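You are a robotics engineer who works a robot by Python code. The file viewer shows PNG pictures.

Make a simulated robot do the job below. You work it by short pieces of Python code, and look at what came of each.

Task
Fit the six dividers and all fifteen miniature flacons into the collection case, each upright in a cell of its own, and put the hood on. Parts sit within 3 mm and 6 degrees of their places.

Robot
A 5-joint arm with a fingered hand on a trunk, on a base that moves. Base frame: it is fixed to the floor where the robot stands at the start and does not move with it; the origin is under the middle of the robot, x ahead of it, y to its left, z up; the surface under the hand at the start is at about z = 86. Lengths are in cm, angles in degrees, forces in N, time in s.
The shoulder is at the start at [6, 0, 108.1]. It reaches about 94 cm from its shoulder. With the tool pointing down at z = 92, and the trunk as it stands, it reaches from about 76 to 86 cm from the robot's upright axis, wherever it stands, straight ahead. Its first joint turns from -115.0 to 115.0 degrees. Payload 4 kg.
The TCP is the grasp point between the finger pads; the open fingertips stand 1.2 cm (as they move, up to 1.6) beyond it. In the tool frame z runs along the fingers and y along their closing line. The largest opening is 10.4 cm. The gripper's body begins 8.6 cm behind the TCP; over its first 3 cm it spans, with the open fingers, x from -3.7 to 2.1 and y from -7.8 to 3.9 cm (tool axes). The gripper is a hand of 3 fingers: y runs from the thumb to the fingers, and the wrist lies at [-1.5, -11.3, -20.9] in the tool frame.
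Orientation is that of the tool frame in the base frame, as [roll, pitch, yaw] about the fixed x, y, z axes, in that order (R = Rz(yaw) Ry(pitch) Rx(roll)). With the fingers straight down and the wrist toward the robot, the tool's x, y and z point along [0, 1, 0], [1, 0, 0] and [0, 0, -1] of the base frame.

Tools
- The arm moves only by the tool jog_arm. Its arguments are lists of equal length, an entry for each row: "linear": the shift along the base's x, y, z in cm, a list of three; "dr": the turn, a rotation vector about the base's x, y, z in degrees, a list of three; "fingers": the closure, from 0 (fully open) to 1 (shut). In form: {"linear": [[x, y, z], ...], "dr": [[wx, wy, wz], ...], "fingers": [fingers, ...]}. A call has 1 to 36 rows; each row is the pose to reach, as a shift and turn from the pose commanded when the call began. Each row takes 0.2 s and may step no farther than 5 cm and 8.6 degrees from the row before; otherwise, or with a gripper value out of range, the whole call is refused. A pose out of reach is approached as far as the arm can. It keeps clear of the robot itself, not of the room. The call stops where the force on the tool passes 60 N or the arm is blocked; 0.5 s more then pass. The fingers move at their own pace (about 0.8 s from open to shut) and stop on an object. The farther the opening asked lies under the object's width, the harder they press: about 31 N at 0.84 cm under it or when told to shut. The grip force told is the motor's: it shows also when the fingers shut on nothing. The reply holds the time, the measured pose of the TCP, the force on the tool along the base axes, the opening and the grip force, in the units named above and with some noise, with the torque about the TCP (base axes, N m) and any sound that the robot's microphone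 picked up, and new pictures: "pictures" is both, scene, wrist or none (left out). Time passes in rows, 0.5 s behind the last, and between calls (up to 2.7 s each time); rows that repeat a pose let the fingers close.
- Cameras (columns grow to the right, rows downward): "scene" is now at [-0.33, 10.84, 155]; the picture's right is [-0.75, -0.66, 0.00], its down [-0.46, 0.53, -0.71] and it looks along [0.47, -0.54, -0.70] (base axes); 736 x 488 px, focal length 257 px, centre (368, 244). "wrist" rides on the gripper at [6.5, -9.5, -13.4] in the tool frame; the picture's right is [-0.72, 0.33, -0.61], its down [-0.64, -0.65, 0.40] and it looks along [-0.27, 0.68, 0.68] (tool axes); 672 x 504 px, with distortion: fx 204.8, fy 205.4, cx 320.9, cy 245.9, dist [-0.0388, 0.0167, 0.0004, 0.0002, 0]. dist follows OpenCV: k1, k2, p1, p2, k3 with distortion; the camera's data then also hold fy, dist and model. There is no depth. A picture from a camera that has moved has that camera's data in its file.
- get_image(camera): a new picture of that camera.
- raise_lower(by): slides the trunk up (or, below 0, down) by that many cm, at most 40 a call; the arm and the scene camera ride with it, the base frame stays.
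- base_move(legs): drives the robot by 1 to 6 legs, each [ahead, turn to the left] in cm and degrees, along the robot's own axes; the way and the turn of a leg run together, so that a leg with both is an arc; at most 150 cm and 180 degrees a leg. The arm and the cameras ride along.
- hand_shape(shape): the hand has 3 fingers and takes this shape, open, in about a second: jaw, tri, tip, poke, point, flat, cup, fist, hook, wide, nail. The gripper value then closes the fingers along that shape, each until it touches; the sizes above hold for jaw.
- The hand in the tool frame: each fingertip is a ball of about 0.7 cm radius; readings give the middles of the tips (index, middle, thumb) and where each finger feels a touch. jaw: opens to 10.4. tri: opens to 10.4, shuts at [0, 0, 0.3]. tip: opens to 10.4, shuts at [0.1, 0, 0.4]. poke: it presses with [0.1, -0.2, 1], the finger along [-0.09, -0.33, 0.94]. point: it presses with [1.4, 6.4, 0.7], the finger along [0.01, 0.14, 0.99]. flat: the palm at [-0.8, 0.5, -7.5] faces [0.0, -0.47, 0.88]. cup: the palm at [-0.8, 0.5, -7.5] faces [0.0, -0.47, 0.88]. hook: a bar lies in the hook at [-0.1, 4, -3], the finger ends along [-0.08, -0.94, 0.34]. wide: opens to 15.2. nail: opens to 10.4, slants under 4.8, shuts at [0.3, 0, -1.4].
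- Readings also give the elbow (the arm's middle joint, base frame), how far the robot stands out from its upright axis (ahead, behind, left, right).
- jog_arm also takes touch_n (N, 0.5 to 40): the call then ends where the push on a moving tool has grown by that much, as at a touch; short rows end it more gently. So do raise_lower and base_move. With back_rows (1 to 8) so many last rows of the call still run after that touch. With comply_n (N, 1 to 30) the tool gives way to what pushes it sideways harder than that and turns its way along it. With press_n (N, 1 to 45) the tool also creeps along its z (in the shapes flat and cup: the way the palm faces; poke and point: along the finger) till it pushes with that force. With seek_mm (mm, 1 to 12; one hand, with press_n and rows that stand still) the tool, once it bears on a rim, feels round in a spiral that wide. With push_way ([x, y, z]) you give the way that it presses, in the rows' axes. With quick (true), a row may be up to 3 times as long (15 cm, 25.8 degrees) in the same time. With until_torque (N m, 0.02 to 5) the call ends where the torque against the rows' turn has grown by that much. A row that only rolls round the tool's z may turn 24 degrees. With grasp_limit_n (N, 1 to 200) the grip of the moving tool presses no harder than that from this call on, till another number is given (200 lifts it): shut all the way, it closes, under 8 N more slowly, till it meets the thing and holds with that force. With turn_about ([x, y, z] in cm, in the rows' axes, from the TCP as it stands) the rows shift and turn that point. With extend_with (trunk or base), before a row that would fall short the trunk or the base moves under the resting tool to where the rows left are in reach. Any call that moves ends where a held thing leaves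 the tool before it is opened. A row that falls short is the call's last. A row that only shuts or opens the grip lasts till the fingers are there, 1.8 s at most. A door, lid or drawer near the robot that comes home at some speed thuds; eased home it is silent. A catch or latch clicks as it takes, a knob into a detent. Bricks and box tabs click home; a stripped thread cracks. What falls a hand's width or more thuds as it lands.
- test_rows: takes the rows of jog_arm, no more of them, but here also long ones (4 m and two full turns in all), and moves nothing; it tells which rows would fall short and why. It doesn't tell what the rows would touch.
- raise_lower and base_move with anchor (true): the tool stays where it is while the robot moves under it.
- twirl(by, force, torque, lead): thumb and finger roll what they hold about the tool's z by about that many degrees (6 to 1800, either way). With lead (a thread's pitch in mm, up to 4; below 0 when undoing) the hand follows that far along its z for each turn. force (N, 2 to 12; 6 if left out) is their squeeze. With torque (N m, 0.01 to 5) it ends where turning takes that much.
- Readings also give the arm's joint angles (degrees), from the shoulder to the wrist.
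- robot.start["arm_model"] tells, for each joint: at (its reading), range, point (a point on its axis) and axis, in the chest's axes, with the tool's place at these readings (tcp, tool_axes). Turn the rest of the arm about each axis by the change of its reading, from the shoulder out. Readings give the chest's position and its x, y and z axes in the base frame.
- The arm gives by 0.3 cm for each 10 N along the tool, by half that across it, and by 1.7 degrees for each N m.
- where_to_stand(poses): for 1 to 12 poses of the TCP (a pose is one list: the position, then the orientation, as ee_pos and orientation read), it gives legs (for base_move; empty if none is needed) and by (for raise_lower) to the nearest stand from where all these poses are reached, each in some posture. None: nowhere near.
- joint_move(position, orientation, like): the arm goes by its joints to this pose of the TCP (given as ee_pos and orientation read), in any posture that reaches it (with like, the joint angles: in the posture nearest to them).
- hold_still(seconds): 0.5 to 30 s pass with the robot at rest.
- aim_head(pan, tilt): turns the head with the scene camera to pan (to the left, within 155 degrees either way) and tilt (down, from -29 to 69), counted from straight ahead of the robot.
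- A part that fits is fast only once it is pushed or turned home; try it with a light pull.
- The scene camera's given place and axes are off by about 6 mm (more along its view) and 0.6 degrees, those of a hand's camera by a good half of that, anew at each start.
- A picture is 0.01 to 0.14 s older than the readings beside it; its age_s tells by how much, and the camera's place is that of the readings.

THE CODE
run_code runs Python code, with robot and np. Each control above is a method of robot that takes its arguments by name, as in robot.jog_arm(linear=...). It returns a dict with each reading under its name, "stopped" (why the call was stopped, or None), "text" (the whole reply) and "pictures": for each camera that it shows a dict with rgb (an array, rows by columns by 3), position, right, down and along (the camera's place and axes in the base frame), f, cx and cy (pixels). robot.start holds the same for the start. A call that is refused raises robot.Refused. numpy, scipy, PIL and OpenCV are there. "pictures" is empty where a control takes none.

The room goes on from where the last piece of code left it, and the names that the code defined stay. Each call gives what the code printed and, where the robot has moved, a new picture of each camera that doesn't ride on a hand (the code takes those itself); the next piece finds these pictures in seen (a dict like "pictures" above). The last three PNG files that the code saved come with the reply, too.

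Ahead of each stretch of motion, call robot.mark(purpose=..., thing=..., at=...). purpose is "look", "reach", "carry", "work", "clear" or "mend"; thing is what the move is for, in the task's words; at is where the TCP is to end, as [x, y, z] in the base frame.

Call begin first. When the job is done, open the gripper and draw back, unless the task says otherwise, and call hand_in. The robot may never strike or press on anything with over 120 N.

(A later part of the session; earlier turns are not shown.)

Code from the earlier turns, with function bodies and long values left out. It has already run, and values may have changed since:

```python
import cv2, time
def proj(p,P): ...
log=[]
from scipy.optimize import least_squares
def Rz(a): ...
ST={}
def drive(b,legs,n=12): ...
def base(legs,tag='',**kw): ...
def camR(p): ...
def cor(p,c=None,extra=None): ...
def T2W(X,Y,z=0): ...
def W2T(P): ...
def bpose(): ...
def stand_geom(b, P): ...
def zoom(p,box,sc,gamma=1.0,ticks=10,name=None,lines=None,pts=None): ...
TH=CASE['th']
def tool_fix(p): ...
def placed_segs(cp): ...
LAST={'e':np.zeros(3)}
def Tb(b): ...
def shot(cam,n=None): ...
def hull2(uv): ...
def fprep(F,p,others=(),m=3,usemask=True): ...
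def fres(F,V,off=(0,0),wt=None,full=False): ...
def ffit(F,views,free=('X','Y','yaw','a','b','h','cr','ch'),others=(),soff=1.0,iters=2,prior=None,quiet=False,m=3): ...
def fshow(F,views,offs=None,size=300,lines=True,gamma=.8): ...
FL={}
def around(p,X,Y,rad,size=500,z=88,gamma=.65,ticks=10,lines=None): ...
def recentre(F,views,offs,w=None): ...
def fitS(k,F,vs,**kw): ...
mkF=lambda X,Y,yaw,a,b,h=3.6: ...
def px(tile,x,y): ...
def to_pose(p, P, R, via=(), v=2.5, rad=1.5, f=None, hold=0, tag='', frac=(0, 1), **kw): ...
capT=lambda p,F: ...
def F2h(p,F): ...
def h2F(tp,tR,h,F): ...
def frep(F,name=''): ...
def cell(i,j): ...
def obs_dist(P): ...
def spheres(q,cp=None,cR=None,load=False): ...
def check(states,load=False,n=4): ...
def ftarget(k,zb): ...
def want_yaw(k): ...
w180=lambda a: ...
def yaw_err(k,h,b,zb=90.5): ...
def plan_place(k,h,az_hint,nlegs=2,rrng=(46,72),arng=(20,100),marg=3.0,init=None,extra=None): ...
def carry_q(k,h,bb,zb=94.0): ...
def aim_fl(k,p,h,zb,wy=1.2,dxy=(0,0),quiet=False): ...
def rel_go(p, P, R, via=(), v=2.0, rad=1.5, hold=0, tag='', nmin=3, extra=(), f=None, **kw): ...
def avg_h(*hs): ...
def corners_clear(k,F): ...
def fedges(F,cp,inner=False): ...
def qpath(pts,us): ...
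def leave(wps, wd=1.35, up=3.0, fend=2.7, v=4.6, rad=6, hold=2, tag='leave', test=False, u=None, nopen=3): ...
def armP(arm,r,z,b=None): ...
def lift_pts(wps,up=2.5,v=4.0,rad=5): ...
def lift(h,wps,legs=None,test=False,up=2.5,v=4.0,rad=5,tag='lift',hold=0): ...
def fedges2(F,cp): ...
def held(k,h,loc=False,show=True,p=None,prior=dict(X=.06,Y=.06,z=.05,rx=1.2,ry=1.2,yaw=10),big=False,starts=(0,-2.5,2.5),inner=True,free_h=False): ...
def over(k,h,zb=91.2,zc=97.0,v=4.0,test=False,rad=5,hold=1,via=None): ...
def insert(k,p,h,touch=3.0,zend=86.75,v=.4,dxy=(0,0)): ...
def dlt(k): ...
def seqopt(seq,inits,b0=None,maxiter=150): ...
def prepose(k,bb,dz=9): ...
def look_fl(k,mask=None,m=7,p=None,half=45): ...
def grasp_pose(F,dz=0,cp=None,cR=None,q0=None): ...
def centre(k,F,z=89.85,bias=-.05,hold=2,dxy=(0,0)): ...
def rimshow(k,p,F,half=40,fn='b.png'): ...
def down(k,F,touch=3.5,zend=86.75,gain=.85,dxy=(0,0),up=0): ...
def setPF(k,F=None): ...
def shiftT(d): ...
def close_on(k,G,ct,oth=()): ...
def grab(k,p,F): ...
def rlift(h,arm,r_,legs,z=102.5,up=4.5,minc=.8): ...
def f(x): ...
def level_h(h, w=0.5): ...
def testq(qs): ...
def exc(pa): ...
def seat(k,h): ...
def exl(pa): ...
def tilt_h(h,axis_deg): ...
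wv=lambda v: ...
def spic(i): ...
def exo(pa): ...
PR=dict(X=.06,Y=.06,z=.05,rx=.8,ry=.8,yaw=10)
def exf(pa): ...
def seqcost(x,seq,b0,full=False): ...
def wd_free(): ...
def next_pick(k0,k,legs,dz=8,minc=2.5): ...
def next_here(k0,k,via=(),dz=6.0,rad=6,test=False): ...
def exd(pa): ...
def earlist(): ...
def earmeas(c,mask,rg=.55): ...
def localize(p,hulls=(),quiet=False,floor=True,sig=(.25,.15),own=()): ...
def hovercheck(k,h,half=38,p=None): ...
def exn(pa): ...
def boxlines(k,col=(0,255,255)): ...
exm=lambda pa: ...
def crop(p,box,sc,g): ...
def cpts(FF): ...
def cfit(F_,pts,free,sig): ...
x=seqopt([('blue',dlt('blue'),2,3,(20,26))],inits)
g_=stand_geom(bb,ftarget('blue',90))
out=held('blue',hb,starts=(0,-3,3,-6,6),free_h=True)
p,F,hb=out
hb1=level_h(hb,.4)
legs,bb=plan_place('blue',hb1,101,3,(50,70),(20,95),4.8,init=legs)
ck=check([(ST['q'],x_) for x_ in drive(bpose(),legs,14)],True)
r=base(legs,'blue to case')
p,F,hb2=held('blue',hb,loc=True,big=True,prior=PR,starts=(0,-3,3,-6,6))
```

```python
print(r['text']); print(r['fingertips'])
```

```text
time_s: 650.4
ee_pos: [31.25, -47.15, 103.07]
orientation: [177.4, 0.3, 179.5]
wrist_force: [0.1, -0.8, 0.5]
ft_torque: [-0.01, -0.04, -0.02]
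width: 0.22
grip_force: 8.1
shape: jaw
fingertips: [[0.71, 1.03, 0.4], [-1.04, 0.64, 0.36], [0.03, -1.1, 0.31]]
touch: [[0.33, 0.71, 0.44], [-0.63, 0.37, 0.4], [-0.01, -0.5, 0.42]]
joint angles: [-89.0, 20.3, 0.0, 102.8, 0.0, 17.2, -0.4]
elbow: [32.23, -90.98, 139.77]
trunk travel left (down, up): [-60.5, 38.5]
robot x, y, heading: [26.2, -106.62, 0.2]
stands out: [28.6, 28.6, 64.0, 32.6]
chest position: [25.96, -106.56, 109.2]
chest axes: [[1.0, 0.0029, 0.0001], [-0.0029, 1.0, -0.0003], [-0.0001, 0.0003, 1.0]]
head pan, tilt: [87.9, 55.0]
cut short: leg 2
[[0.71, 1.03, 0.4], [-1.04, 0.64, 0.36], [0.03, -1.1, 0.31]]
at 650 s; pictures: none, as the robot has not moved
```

```python
hb3=level_h(avg_h(hb2,hb2,hb),.5)
r=over('blue',hb3,zb=90.6,zc=96.5,hold=3,v=3.0)
p,F,hb4,F0=hovercheck('blue',hb3)
```

```text
rows 8 [('sheetA', 14.8), ('hood', 15.6), ('sheetfoot', 19.7), ('knob', 28.8)]
STOP: None time_s 652.7 | ee_pos [23.61, -46.37, 95.88] | orientation [177.2, -0.3, -174.0] | wrist_force [-0.1, 0.4, -0.5] | ft_torque [-0.01, 0.02, 0.0] | width 0.23 | grip_force 7.5 | joint angles [-96.2, 28.4, 0.0, 103.8, 0.0, 7.9, 0.5] | robot x, y, heading [26.2, -106.62, 0.2] | chest position [25.97, -106.56, 109.2]
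  >> mean force: [0.25, 0.05, -0.49]
  >> touch: [[0.41, 0.69, 0.48], [-0.73, 0.4, 0.41], [0.0, -0.55, 0.38]]
  >> joints allow a turn about the tool's z of: [0.0, 0.0]
loc: shift [-0.1  -0.27  0.05] rot [-0.01  0.01  0.02] score 89 [(86, 0.07), (3, 0.22), (23, 0.54)] ears [] []
blue 68/98 cap 3.86 9.33 bottom [ 3.84  9.44 90.42] yaw 89.5 tilt X 0.2 Y -1.2
   in hand: cap [-0.12  0.04 -0.48] axis [-0.47 -1.63] yaw 103.3 h 3.88 [np.float64(89.6), np.float64(89.6), np.float64(89.5)]
   room -X 0.03 +X 0.25 -Y 0.04 +Y 0.26
   by the earlier hold cap 3.86 9.34 bottom [ 3.86  9.36 90.44] yaw 90.4 tilt X -0.1 Y -0.2
   room -X 0.06 +X 0.24 -Y -0.04 +Y 0.34
cmd [ 3.86  9.48 95.99] meas [ 3.92  9.57 95.88] pic [ 3.86  9.54 95.78]
at 653 s; pictures: scene, a.png, b.png
```

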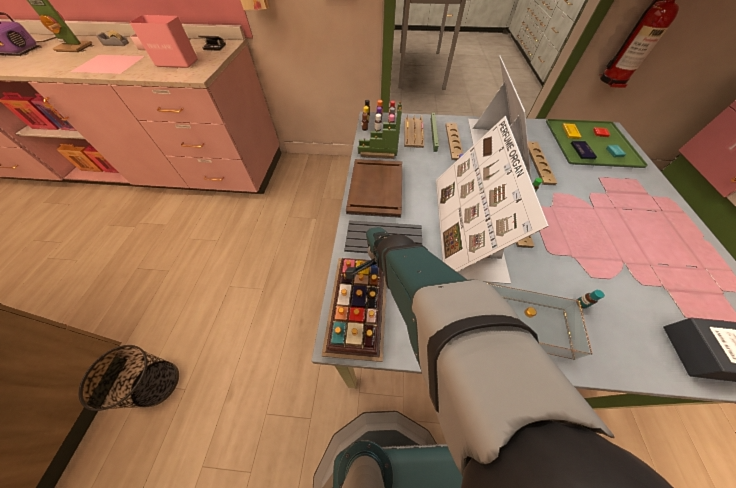

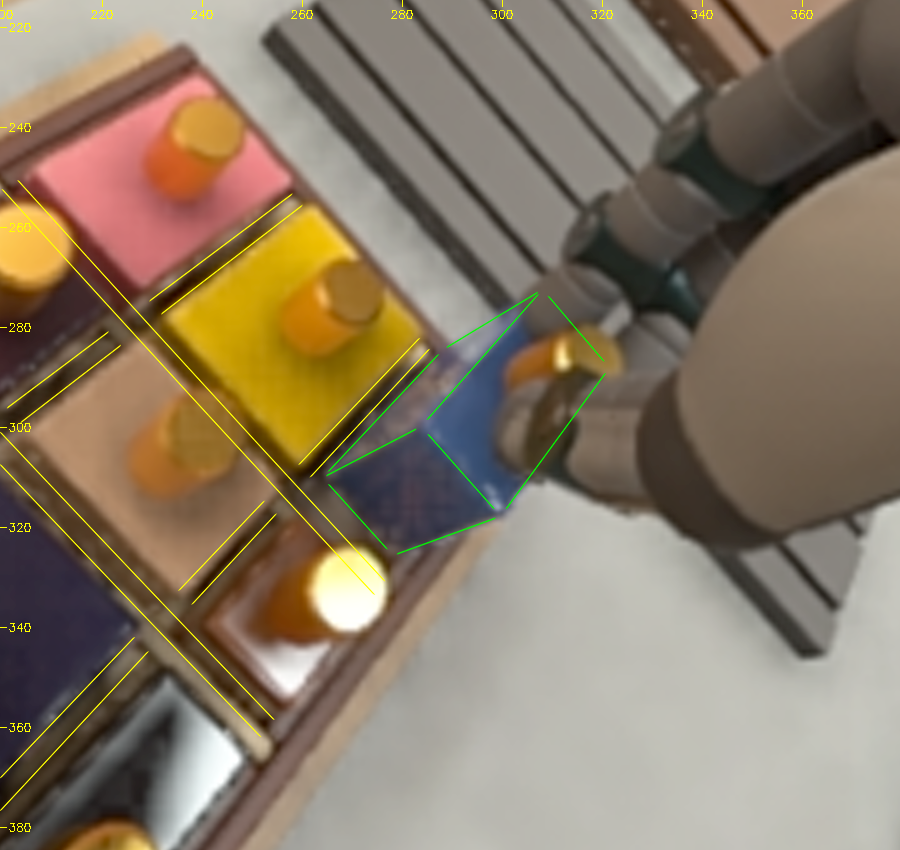

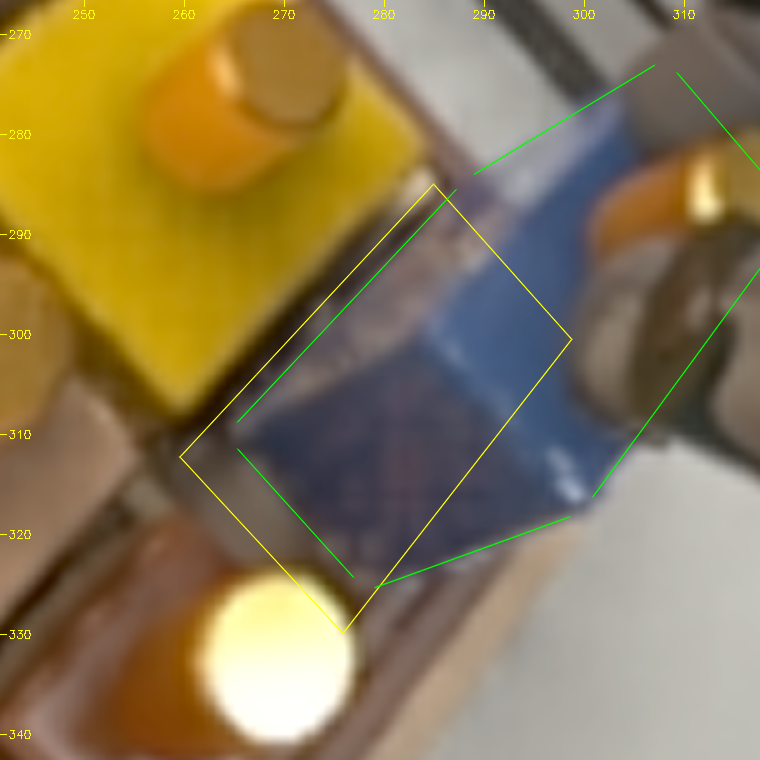

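```python
c=cor(p)
ln=[]
for hx,hy,z,col in ((6.15,12.72,89.58,(0,255,0)),):
    Q_=[T2W(sx*hx,sy*hy,z) for sx,sy in((-1,-1),(1,-1),(1,1),(-1,1))]; ln+=[(Q_[i],Q_[(i+1)%4],col) for i in range(4)]
for e_ in earlist(): pass
print(earlist())
zoom(c,(130,210,330,470),4.5,.7,20,'a.png',lines=ln); zoom(c,(130,210,330,470),4.5,.7,20,'b.png')
```

```text
[(array([ 24.81, -48.9 ,  89.57]), array([0.12, 0.99, 0.  ]), array([ 0.99, -0.12,  0.  ])), (array([ 14.08, -47.62,  89.57]), array([0.12, 0.99, 0.  ]), array([ 0.99, -0.12,  0.  ])), (array([ 24.43, -52.07,  89.57]), array([0.12, 0.99, 0.  ]), array([ 0.99, -0.12,  0.  ])), (array([ 13.7 , -50.79,  89.57]), array([0.12, 0.99, 0.  ]), array([ 0.99, -0.12,  0.  ])), (array([ 23.67, -58.38,  89.57]), array([0.12, 0.99, 0.  ]), array([ 0.99, -0.12,  0.  ])), (array([ 12.94, -57.1 ,  89.57]), array([0.12, 0.99, 0.  ]), array([ 0.99, -0.12,  0.  ])), (array([ 23.2 , -62.33,  89.57]), array([0.12, 0.99, 0.  ]), array([ 0.99, -0.12,  0.  ])), (array([ 12.47, -61.04,  89.57]), array([0.12, 0.99, 0.  ]), array([ 0.99, -0.12,  0.  ])), (array([ 18.23, -43.33,  89.57]), array([ 0.99, -0.12,  0.  ]), array([0.12, 0.99, 0.  ])), (array([ 15.4 , -67.06,  89.57]), array([ 0.99, -0.12,  0.  ]), array([0.12, 0.99, 0.  ])), (array([ 22.56, -43.85,  89.57]), array([ 0.99, -0.12,  0.  ]), array([0.12, 0.99, 0.  ])), (array([ 19.73, -67.57,  89.57]), array([ 0.99, -0.12,  0.  ]), array([0.12, 0.99, 0.  ]))]
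at 653 s; pictures: a.png, b.png
```

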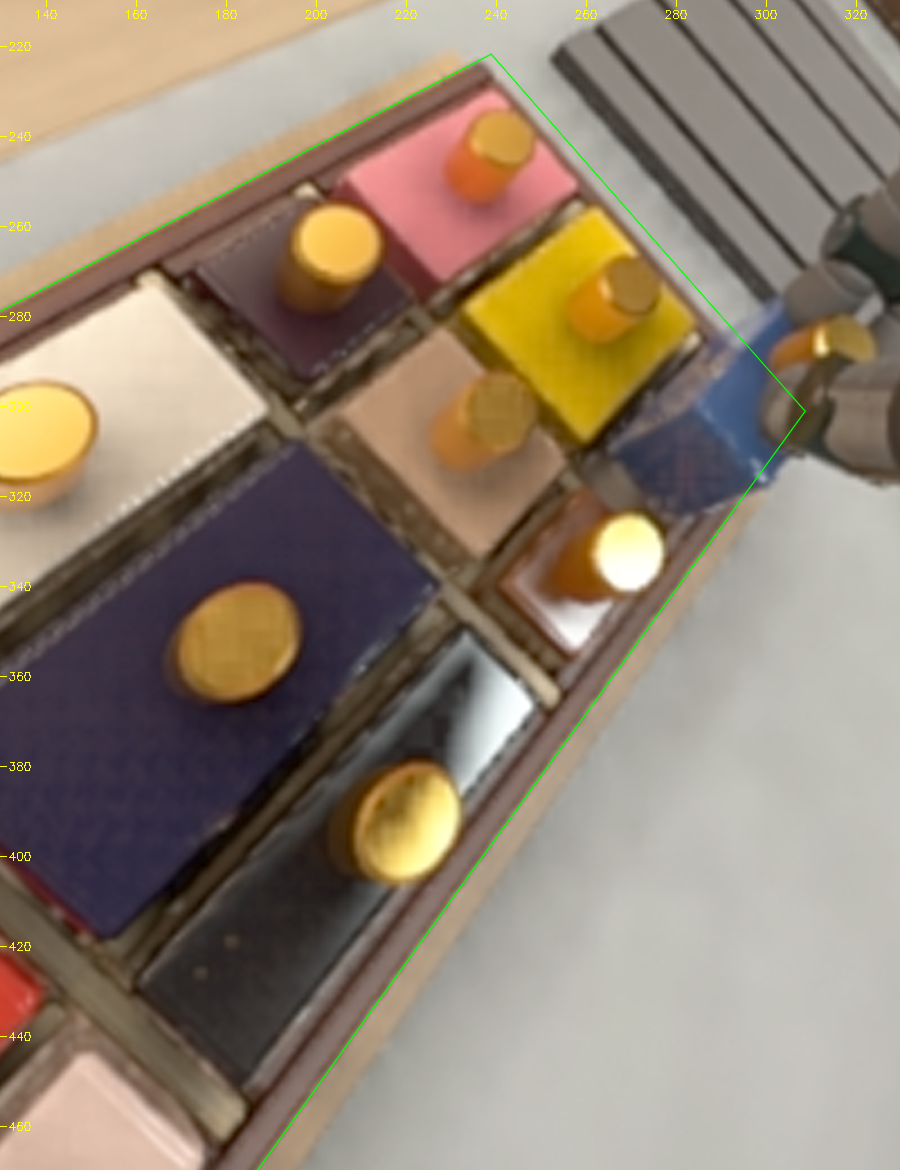

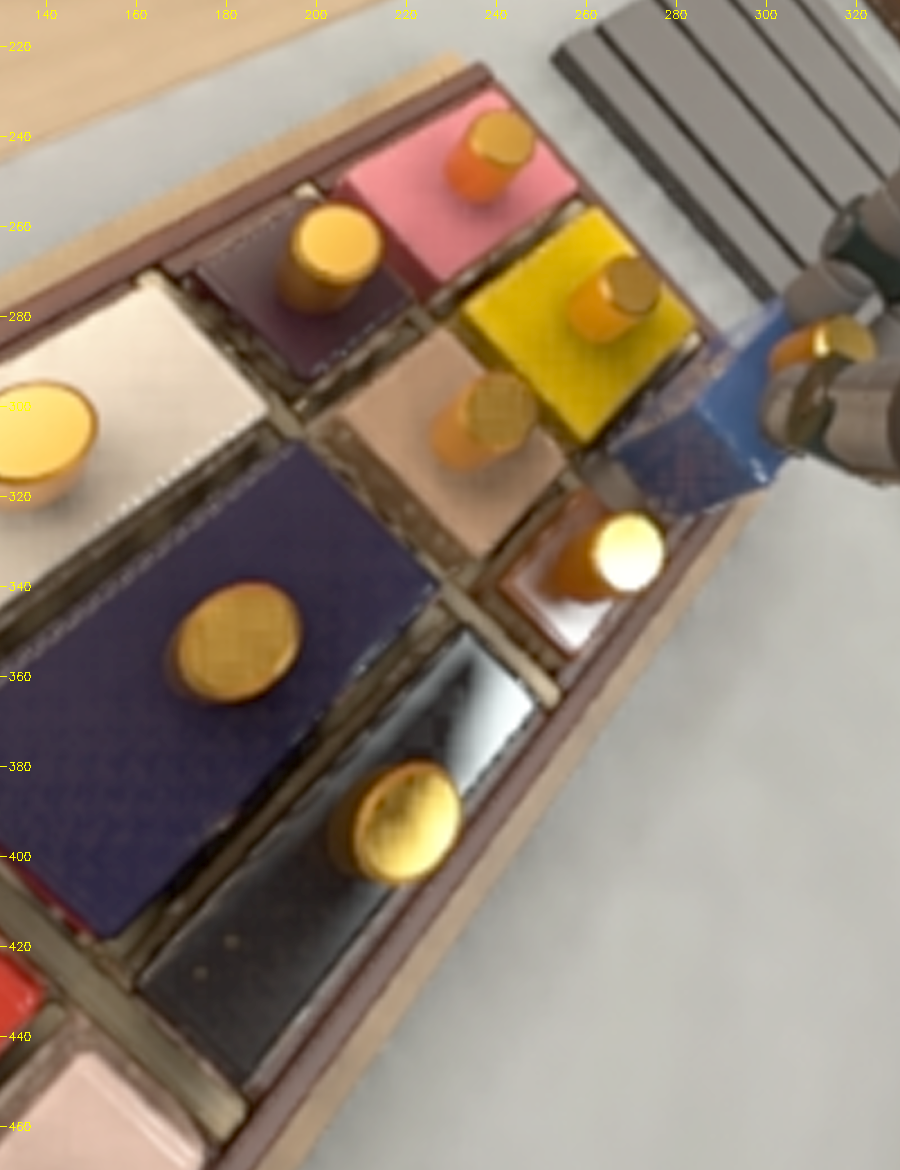

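```python
E_=earlist(); P3=np.array([E_[1][0],E_[3][0],E_[2][0],E_[4][0],T2W(-6.15,12.72,89.58)]); UV=np.array([(197.8,251.7),(163.2,271.5),(251.5,364.3),(181.3,456.5),(236.3,223.6)])-.5
def ptloc(p,P3,UV,sig=(.3,.15)):
    R=camR(p)
    f=lambda e: np.r_[(np.array(proj(cor(p,None,e),P3))[:,:2]-UV).ravel()/.5,e/np.repeat(sig,3)]
    o=least_squares(f,np.zeros(6)); e=o.x; print('shift',Rz(-TH)@R@e[:3],'rot',Rz(-TH)@R@e[3:],'res px',(o.fun[:-6]*.5).round(1)); return e
e=ptloc(p,P3,UV); p['extra']=e; LAST['e']=camR(p)@e[:3]
p,F,hb4=held('blue',hb3,loc=False,p=p,prior=PR); print(p['extra']); p['extra']=e
F=h2F(*tool_fix(p),hb4,FL['blue']); frep(F,'fit'); corners_clear('blue',F); F0=h2F(*tool_fix(p),hb3,FL['blue']); frep(F0,'earlier'); corners_clear('blue',F0)
c=cor(p); zoom(c,(130,210,330,470),4.5,.7,20,'a.png',lines=ln+[(s[0],s[1],(255,255,0)) for s in placed_segs(c)]); rimshow('blue',p,F,38)
```

```text
shift [-0.03  0.    0.13] rot [0.05 0.02 0.03] res px [-0.2  0.5 -0.1  0.   0.1  0.3 -0.  -0.2  0.2 -0.6]
blue 68/98 cap 3.93 9.62 bottom [ 3.91  9.73 90.51] yaw 89.5 tilt X 0.2 Y -1.3
   in hand: cap [-0.12  0.04 -0.48] axis [-0.47 -1.63] yaw 103.3 h 3.88 [np.float64(89.6), np.float64(89.6), np.float64(89.5)]
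[ 0.06 -0.08 -0.08  0.06  0.01 -0.  ]
fit cap 3.93 9.62 bottom [ 3.91  9.73 90.51] yaw 89.5 tilt X 0.2 Y -1.3
   room -X 0.10 +X 0.18 -Y 0.34 +Y -0.03
earlier cap 3.93 9.63 bottom [ 3.94  9.66 90.52] yaw 90.4 tilt X -0.1 Y -0.3
   room -X 0.13 +X 0.16 -Y 0.26 +Y 0.05
at 653 s; pictures: a.png, b.png
```

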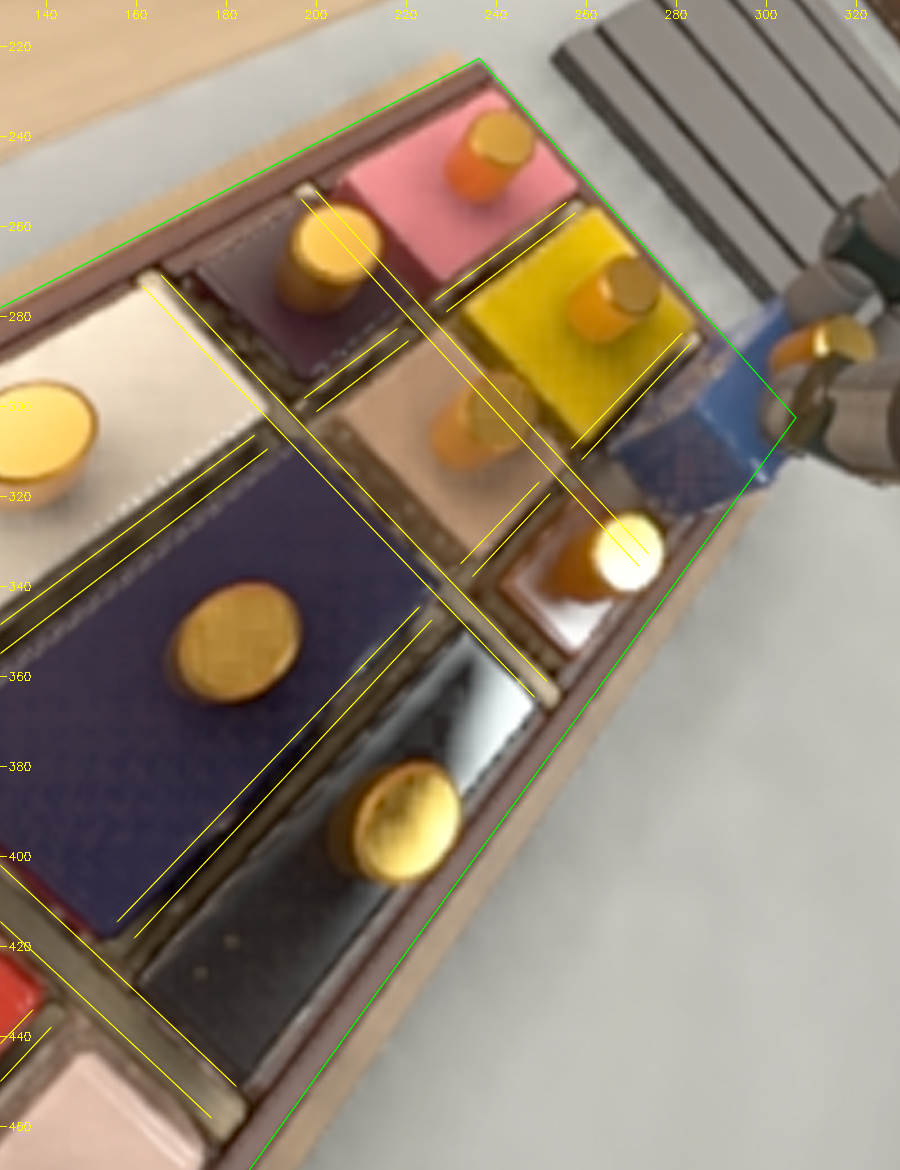

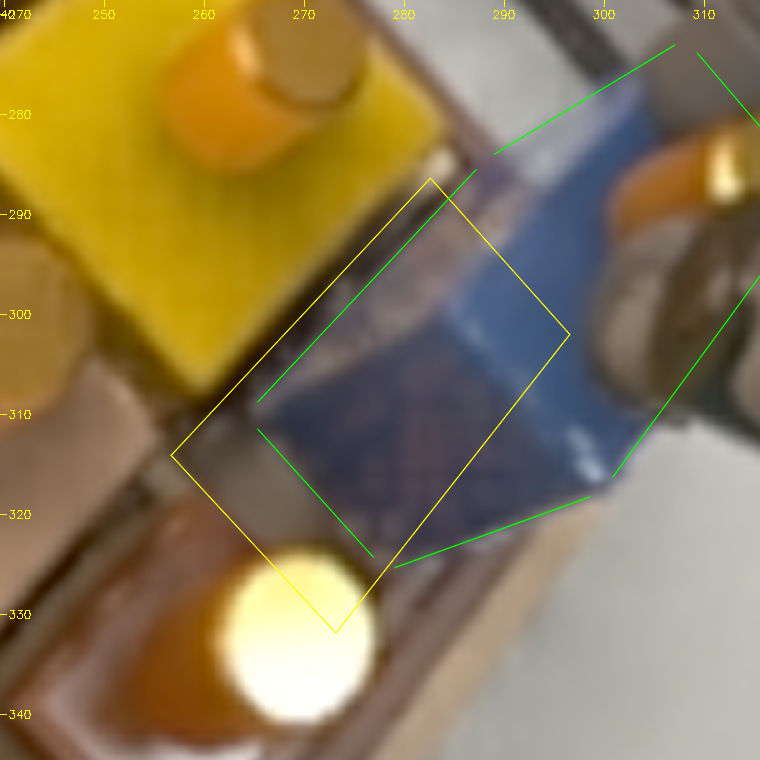

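```python
Fm=dict(F,**{k:(F[k]*2+F0[k])/3 for k in ('X','Y','z','rx','ry','yaw')})
pprev=p
r=centre('blue',Fm,z=89.9,bias=0)
p=shot('wrist')
def track(p0,p1,P3,UV,w=5,s=4):
    g0=p0['rgb'].astype(np.float32); g1=p1['rgb'].astype(np.float32); out=[]
    pr=np.array(proj(cor(p1,None,p0['extra']),P3))[:,:2]-np.array(proj(cor(p0),P3))[:,:2]+UV
    for (u,v),(u1,v1) in zip(UV,pr):
        T_=cv2.resize(cv2.getRectSubPix(g0,(2*w+1,2*w+1),(float(u),float(v))),None,fx=8,fy=8,interpolation=cv2.INTER_CUBIC)
        S_=cv2.resize(cv2.getRectSubPix(g1,(2*(w+s)+1,2*(w+s)+1),(float(u1),float(v1))),None,fx=8,fy=8,interpolation=cv2.INTER_CUBIC)
        m=cv2.matchTemplate(S_,T_,cv2.TM_CCOEFF_NORMED); j,i=np.unravel_index(m.argmax(),m.shape); out.append((u1+i/8-s,v1+j/8-s)); print(round(float(m.max()),2),end=' ')
    return np.array(out)
UV1=track(pprev,p,P3,UV,w=4); e=ptloc(p,P3,UV1)
p,F,hb5=held('blue',hb4,loc=False,p=p,prior=PR); p['extra']=e
F=h2F(*tool_fix(p),hb5,FL['blue']); frep(F,'fit'); corners_clear('blue',F); F0=h2F(*tool_fix(p),hb3,FL['blue']); frep(F0,'earlier'); corners_clear('blue',F0); rimshow('blue',p,F,38)
```

```text
shift [ 0.03 -0.15 -0.61]
STOP: None time_s 653.7 | ee_pos [23.57, -46.54, 95.28] | orientation [177.2, -0.4, -174.0] | wrist_force [-0.4, -0.8, -1.1] | ft_torque [0.03, -0.01, -0.01] | width 0.42 | grip_force 8.0 | joint angles [-96.3, 28.8, 0.0, 104.3, 0.0, 7.0, 0.6] | robot x, y, heading [26.2, -106.62, 0.2] | chest position [25.96, -106.55, 109.2]
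  >> mean force: [0.29, -0.12, -0.46]
  >> touch: [[0.29, 0.62, 0.39], [-0.69, 0.43, 0.45], [0.0, -0.43, 0.3]]
  >> joints allow a turn about the tool's z of: [0.0, 0.0]
0.93 0.98 0.98 0.98 1.0 shift [-0.08 -0.09  0.07] rot [0.05 0.04 0.03] res px [ 0.2  0.5 -0.2  0.  -0.1  0.6  0.1 -0.3  0.1 -0.8]
blue 68/97 cap 4.06 9.52 bottom [ 4.02  9.54 89.88] yaw 92.7 tilt X 0.4 Y -0.2
   in hand: cap [-0.16  0.03 -0.49] axis [ 0.17 -2.58] yaw 100.1 h 3.88 [np.float64(92.8), np.float64(92.7), np.float64(92.8)]
fit cap 3.96 9.45 bottom [ 3.91  9.47 89.96] yaw 92.8 tilt X 0.5 Y -0.3
   room -X 0.02 +X 0.10 -Y 0.04 +Y 0.19
earlier cap 3.92 9.48 bottom [ 3.93  9.51 89.96] yaw 90.4 tilt X -0.2 Y -0.3
   room -X 0.12 +X 0.17 -Y 0.11 +Y 0.20
at 654 s; pictures: scene, a.png, b.png
```

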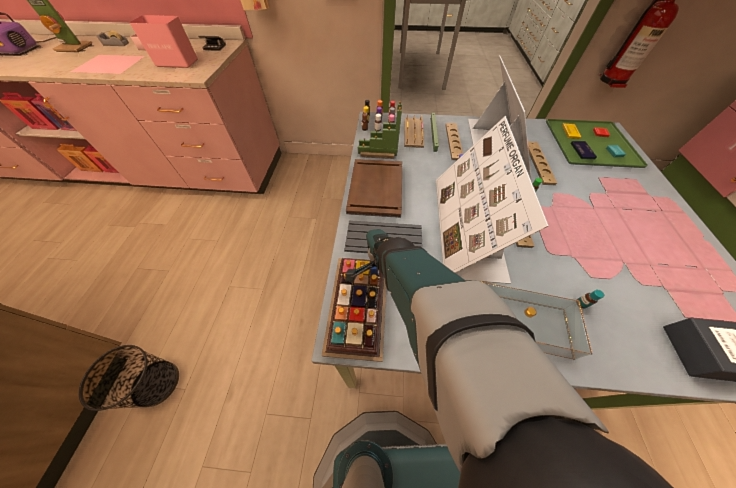

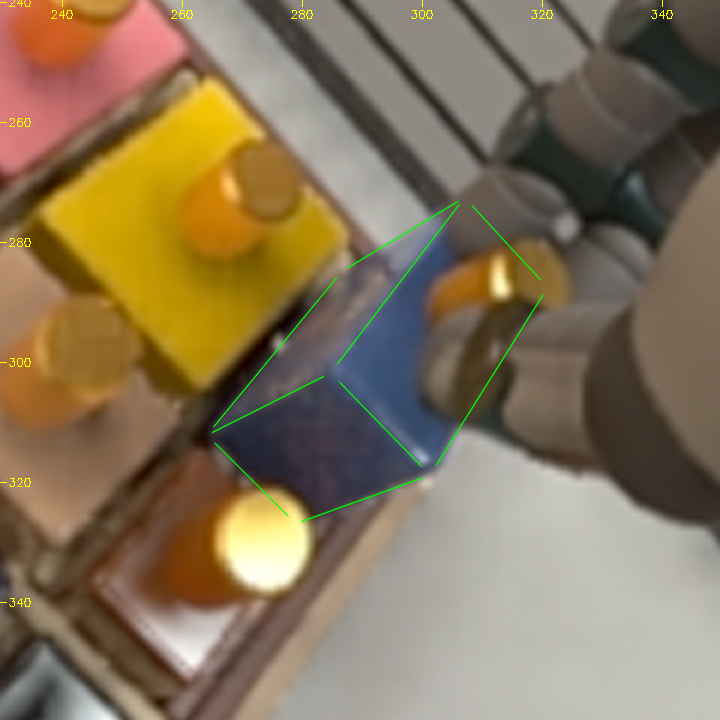

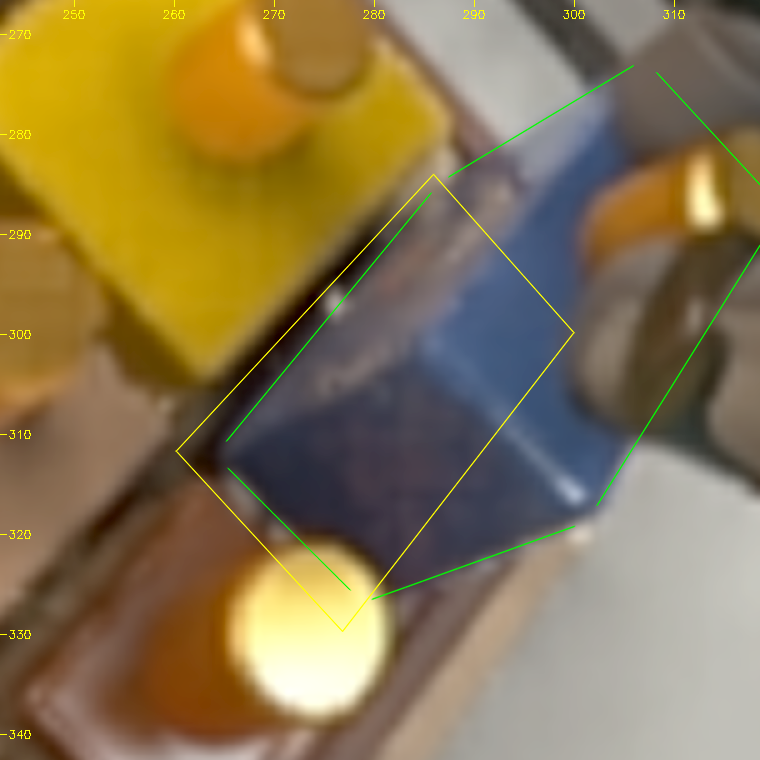

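```python
P,R=aim_fl('blue',p,hb5,89.9,wy=1.3)
pprev=p; UVp=UV1
r=rel_go(p,P,R,v=.5,nmin=3,hold=3,tag='trim blue')
p=shot('wrist'); UV1=track(pprev,p,P3,UVp,w=4); e=ptloc(p,P3,UV1)
p,F,hb6=held('blue',hb5,loc=False,p=p,prior=PR); p['extra']=e
F=h2F(*tool_fix(p),hb6,FL['blue']); frep(F,'fit'); corners_clear('blue',F); F0=h2F(*tool_fix(p),hb5,FL['blue']); frep(F0,'earlier'); corners_clear('blue',F0); rimshow('blue',p,F,38)
```

```text
aim [ 4.04  9.62 95.21] [-96.   29.3 103.5   7.7   2.7] left: yaw 0.8 tilt [1.9 0.4]
STOP: None time_s 655.0 | ee_pos [23.6, -46.36, 95.41] | orientation [177.6, -2.0, -176.1] | wrist_force [-0.3, -0.1, -0.1] | ft_torque [-0.03, -0.01, 0.01] | width 0.42 | grip_force 8.1 | joint angles [-96.1, 28.9, 0.0, 104.0, 0.0, 7.6, 3.1] | robot x, y, heading [26.2, -106.62, 0.2] | chest position [25.96, -106.56, 109.2]
  >> mean force: [0.3, -0.01, -0.28]
  >> touch: [[0.29, 0.62, 0.43], [-0.71, 0.33, 0.33], [0.01, -0.63, 0.2]]
  >> joints allow a turn about the tool's z of: [0.0, 0.0]
0.97 0.99 0.97 0.98 0.99 shift [-0.01  0.05  0.01] rot [ 0.06  0.03 -0.03] res px [ 0.4  0.4 -0.3  0.2  0.1  0.3 -0.2 -0.3  0.  -0.7]
blue 70/102 cap 4.07 9.47 bottom [ 3.92  9.37 89.96] yaw 90.2 tilt X 1.8 Y 1.2
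   in hand: cap [-0.16  0.04 -0.5 ] axis [ 0.14 -3.2 ] yaw 100.6 h 3.88 [np.float64(90.2), np.float64(90.2), np.float64(90.2)]
fit cap 4.06 9.53 bottom [ 3.9   9.44 89.98] yaw 90.1 tilt X 1.9 Y 1.2
   room -X 0.10 +X 0.21 -Y 0.05 +Y 0.27
earlier cap 4.05 9.54 bottom [ 3.88  9.49 89.97] yaw 90.6 tilt X 2.0 Y 0.6
   room -X 0.07 +X 0.21 -Y 0.09 +Y 0.21
at 655 s; pictures: scene, a.png, b.png
```

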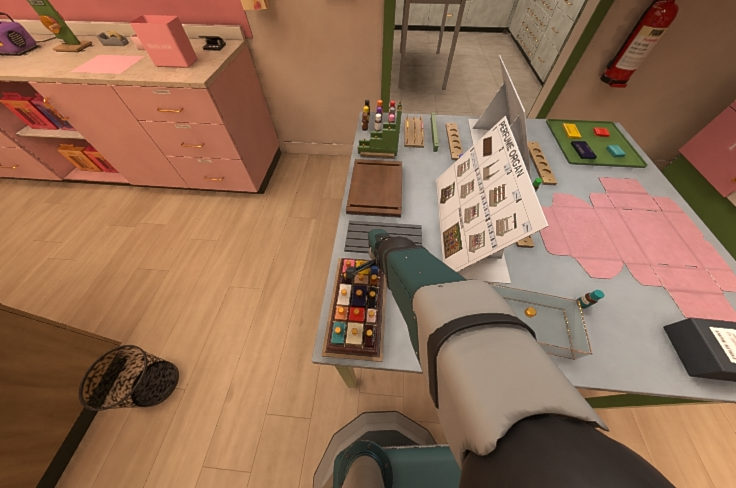

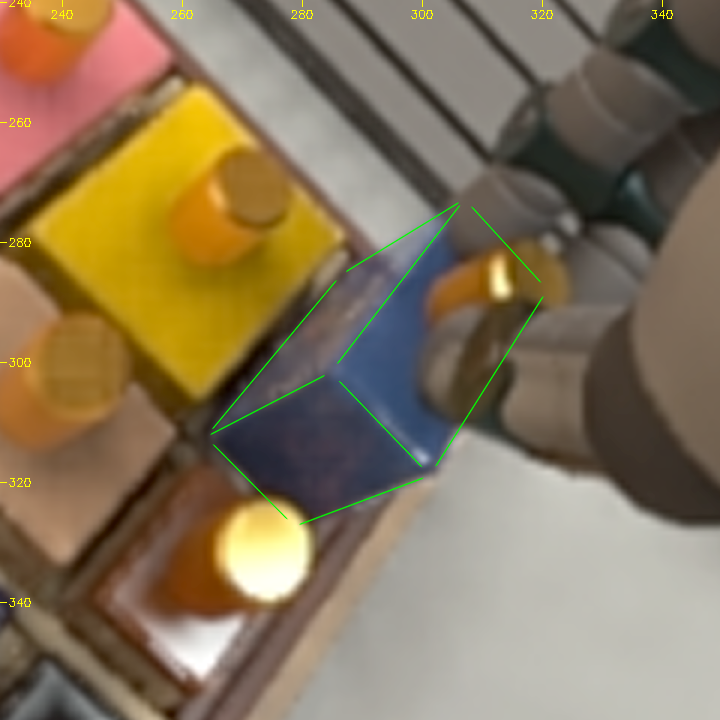

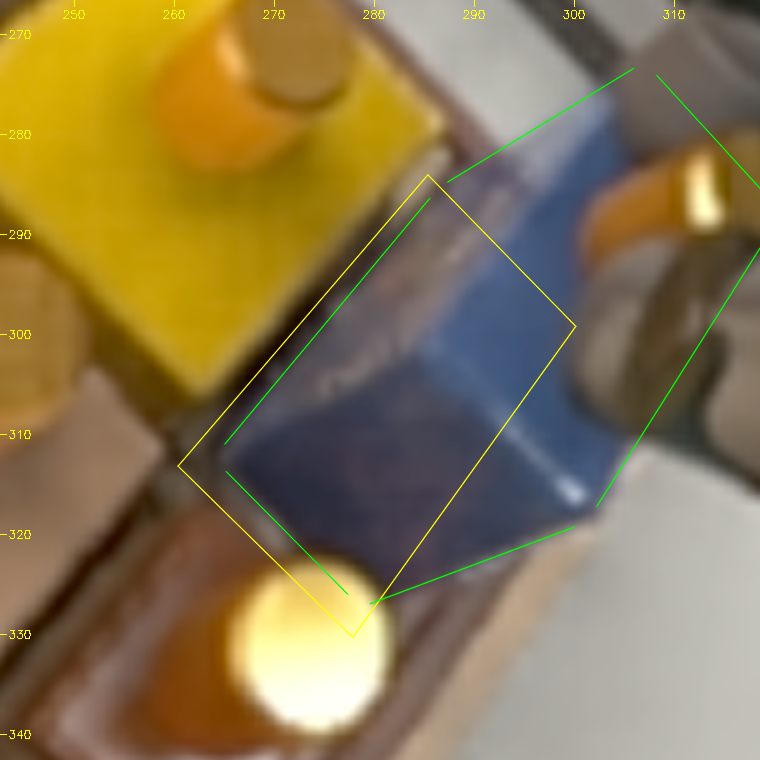

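```python
Fm=dict(F,**{k:(F[k]+F0[k])/2 for k in ('X','Y','z','rx','ry','yaw')})
r=down('blue',Fm,gain=.9,zend=86.9)
pprev=p; p2=shot('wrist'); p2['extra']=pprev['extra']
F2=h2F(*tool_fix(p2),hb6,FL['blue']); frep(F2,'blue'); corners_clear('blue',F2); rimshow('blue',p2,F2,40)
```

```text
STOP: None time_s 657.2 | ee_pos [23.61, -46.54, 92.21] | orientation [177.4, -1.9, -176.1] | wrist_force [0.1, -0.5, 2.1] | ft_torque [0.02, 0.02, 0.01] | width 0.38 | grip_force 7.8 | joint angles [-96.0, 32.0, 0.0, 104.9, 0.0, 3.6, 3.0] | robot x, y, heading [26.2, -106.62, 0.2] | chest position [25.96, -106.59, 109.21]
  >> touch: [[0.45, 0.59, 0.49], [-0.67, 0.35, 0.47], [-0.03, -0.6, 0.3]]
  >> joints allow a turn about the tool's z of: [0.0, 0.0]
   shift 0.04 0.07 went -3.20 of -3.08
blue cap 3.96 9.45 bottom [ 3.8   9.37 86.96] yaw 90.1 tilt X 1.9 Y 1.0
   room -X 0.00 +X 0.31 -Y -0.02 +Y 0.34
at 657 s; pictures: scene, b.png
```

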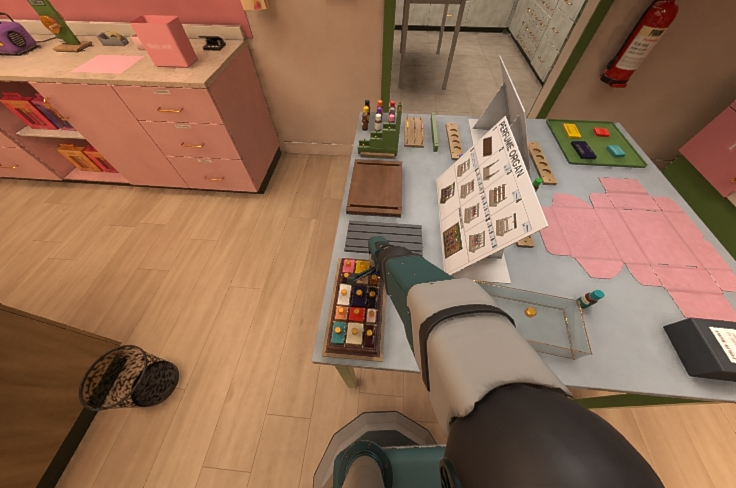

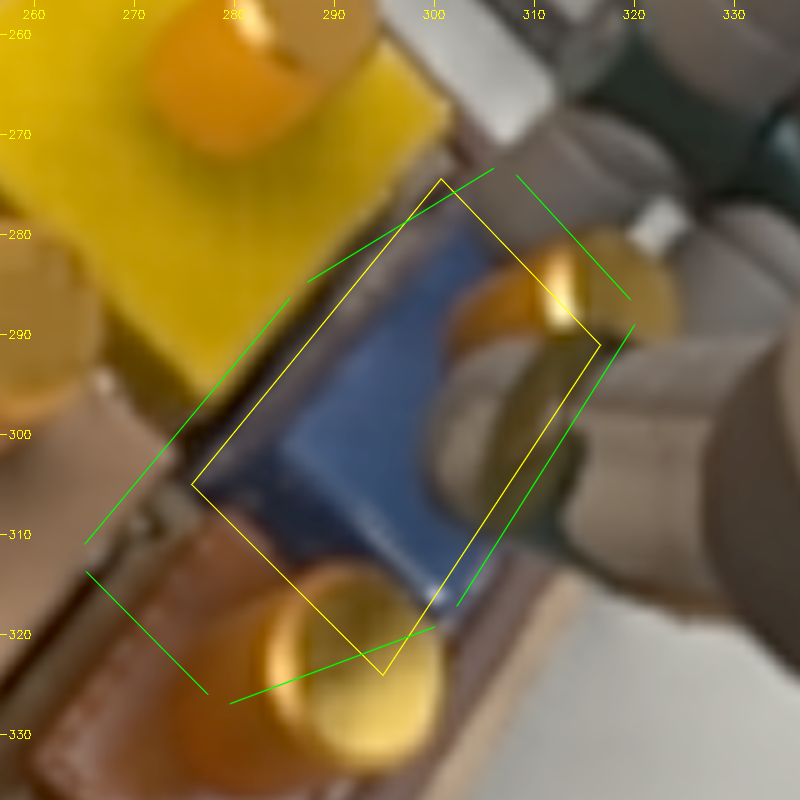

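```python
setPF('blue',dict(F2,X=3.9,Y=9.47,rx=0,ry=0))
print(len(log))
HV={}
def hoodview(pp,half=62,sc=7,fn='a.png',lines=None,g=.9):
    c=cor(pp); u,v=np.ravel(proj(c,T2W(42.5,-1.3,90)[None]))[:2].astype(int); zoom(c,(u-half,v-half,u+half,v+half),sc,g,10,fn,lines=lines); return u,v
ps_now=shot('scene'); print(hoodview(ps_now,half=70,sc=7,fn='a.png'))
for i in range(len(log)-60,len(log)):
    try:
        pp=spic(i); c=cor(pp); print(i,log[i][0] if isinstance(log[i],(list,tuple)) else log[i].get('tag'),W2T(pp['position']).round(0),np.ravel(proj(c,T2W(42.5,-1.3,90)[None]))[:2].round(0))
    except Exception as e: pass
```

```text
252
(np.int64(523), np.int64(316))
194 to case orange [-24.  -1. 155.] [382. 191.]
199 to teal [-21.  50. 155.] [465. 178.]
203 to case teal [-23.  47. 155.] [555. 218.]
211 trim dbrown [-24.  54. 155.] [548. 203.]
219 to case navy [-21.  78. 155.] [647. 228.]
227 to case maroon [-22.  -8. 155.] [382. 195.]
228 trim maroon [-22.  -6. 155.] [390. 195.]
233 to black [-30.  43. 155.] [568. 217.]
237 black to case [-22.  -9. 155.] [427. 200.]
242 to blue [-19.  55. 155.] [566. 219.]
247 blue to case [  5. -26. 155.] [524. 317.]
at 657 s; pictures: a.png
```

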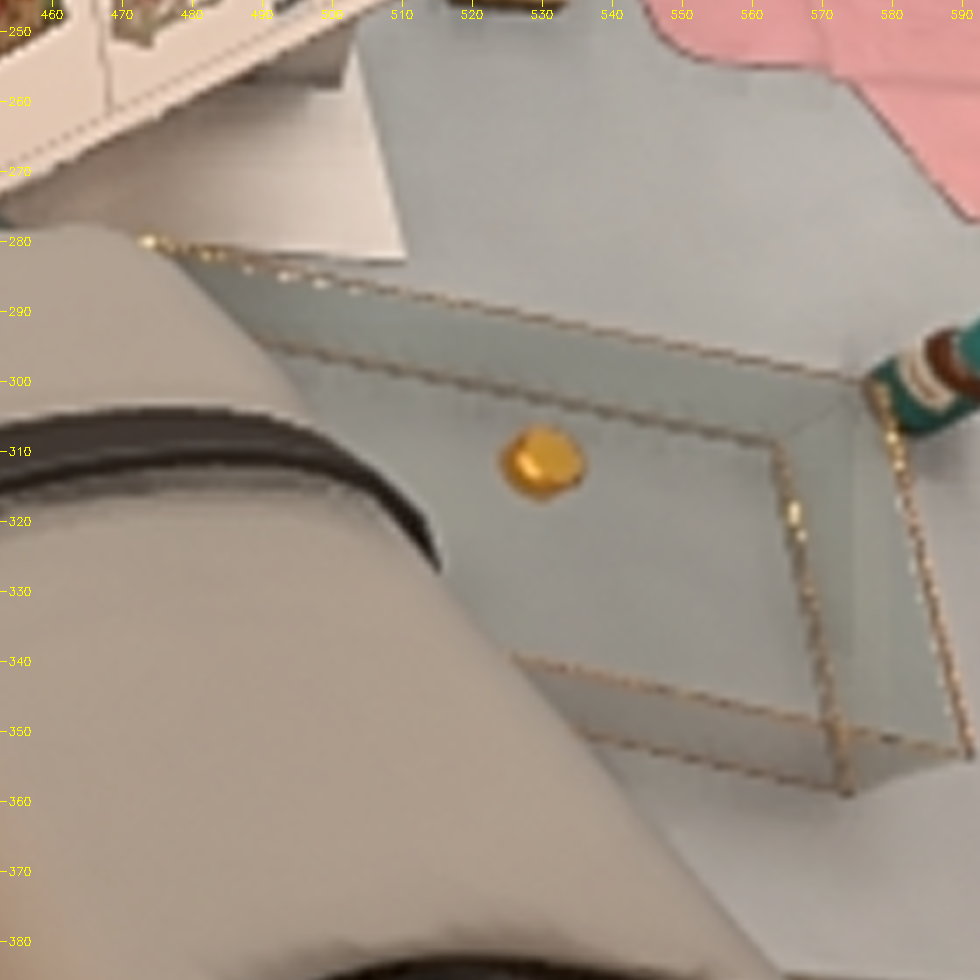

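```python
for i in range(len(log)):
    try:
        pp=spic(i); c=cor(pp); print(i,log[i][0],W2T(pp['position']).round(0),np.ravel(proj(c,T2W(42.5,-1.3,90)[None]))[:2].round(0),end=' | ')
    except Exception as e: pass
hoodview(spic(237),half=48,sc=9,fn='a.png'); hoodview(spic(233),half=48,sc=9,fn='b.png'); hoodview(spic(149),half=70,sc=6,fn='c.png')
```

```text
0 head1 [-37.  62. 155.] [-68. 384.] | 1 head2 [-26.  70. 153.] [606. 188.] | 3 to front [-35.   3. 153.] [ 16. 367.] | 4 head [-28.  10. 154.] [397. 180.] | 6 to right side [ -2. -28. 133.] [582. 244.] | 12 to front d1 [-28.  14. 133.] [435. 128.] | 13 nudge [-28.  10. 133.] [422. 128.] | 19 to rack d2 [-17. -23. 133.] [683. 268.] | 25 to front d2 [-24.  20. 155.] [426. 191.] | 36 to rack c [-21. -30. 155.] [720. 446.] | 71 back for d [-32. -36. 155.] [784. 444.] | 94 nudge a [-27. -33. 155.] [757. 445.] | 109 back for b [-37. -39. 155.] [813. 443.] | 119 drive pink [ 15. -23. 155.] [520. 376.] | 127 to case white [-37. -38. 155.] [681. 296.] | 135 to brown [ -9. -33. 155.] [572. 299.] | 139 to case brown [-39. -30. 155.] [589. 228.] | 144 to tan [  7. -37. 155.] [486. 266.] | 149 to case tan [-25. -37. 155.] [595. 261.] | 153 to yellow [-17. -38. 155.] [724. 450.] | 157 to case yellow [ 25. -25. 155.] [474. 346.] | 159 turn [ 24. -26. 155.] [487. 353.] | 167 to case red [-36. -22. 155.] [540. 210.] | 168 trim red [-49. -21. 155.] [686. 281.] | 175 to case cream [ 36. -36. 155.] [493. 332.] | 186 to case lpink [-24.  -7. 155.] [429. 197.] | 194 to case orange [-24.  -1. 155.] [382. 191.] | 199 to teal [-21.  50. 155.] [465. 178.] | 203 to case teal [-23.  47. 155.] [555. 218.] | 211 trim dbrown [-24.  54. 155.] [548. 203.] | 219 to case navy [-21.  78. 155.] [647. 228.] | 227 to case maroon [-22.  -8. 155.] [382.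 195.] | 228 trim maroon [-22.  -6. 155.] [390. 195.] | 233 to black [-30.  43. 155.] [568. 217.] | 237 black to case [-22.  -9. 155.] [427. 200.] | 242 to blue [-19.  55. 155.] [566. 219.] | 247 blue to case [  5. -26. 155.] [524. 317.] |
at 657 s; pictures: a.png, b.png, c.png
```

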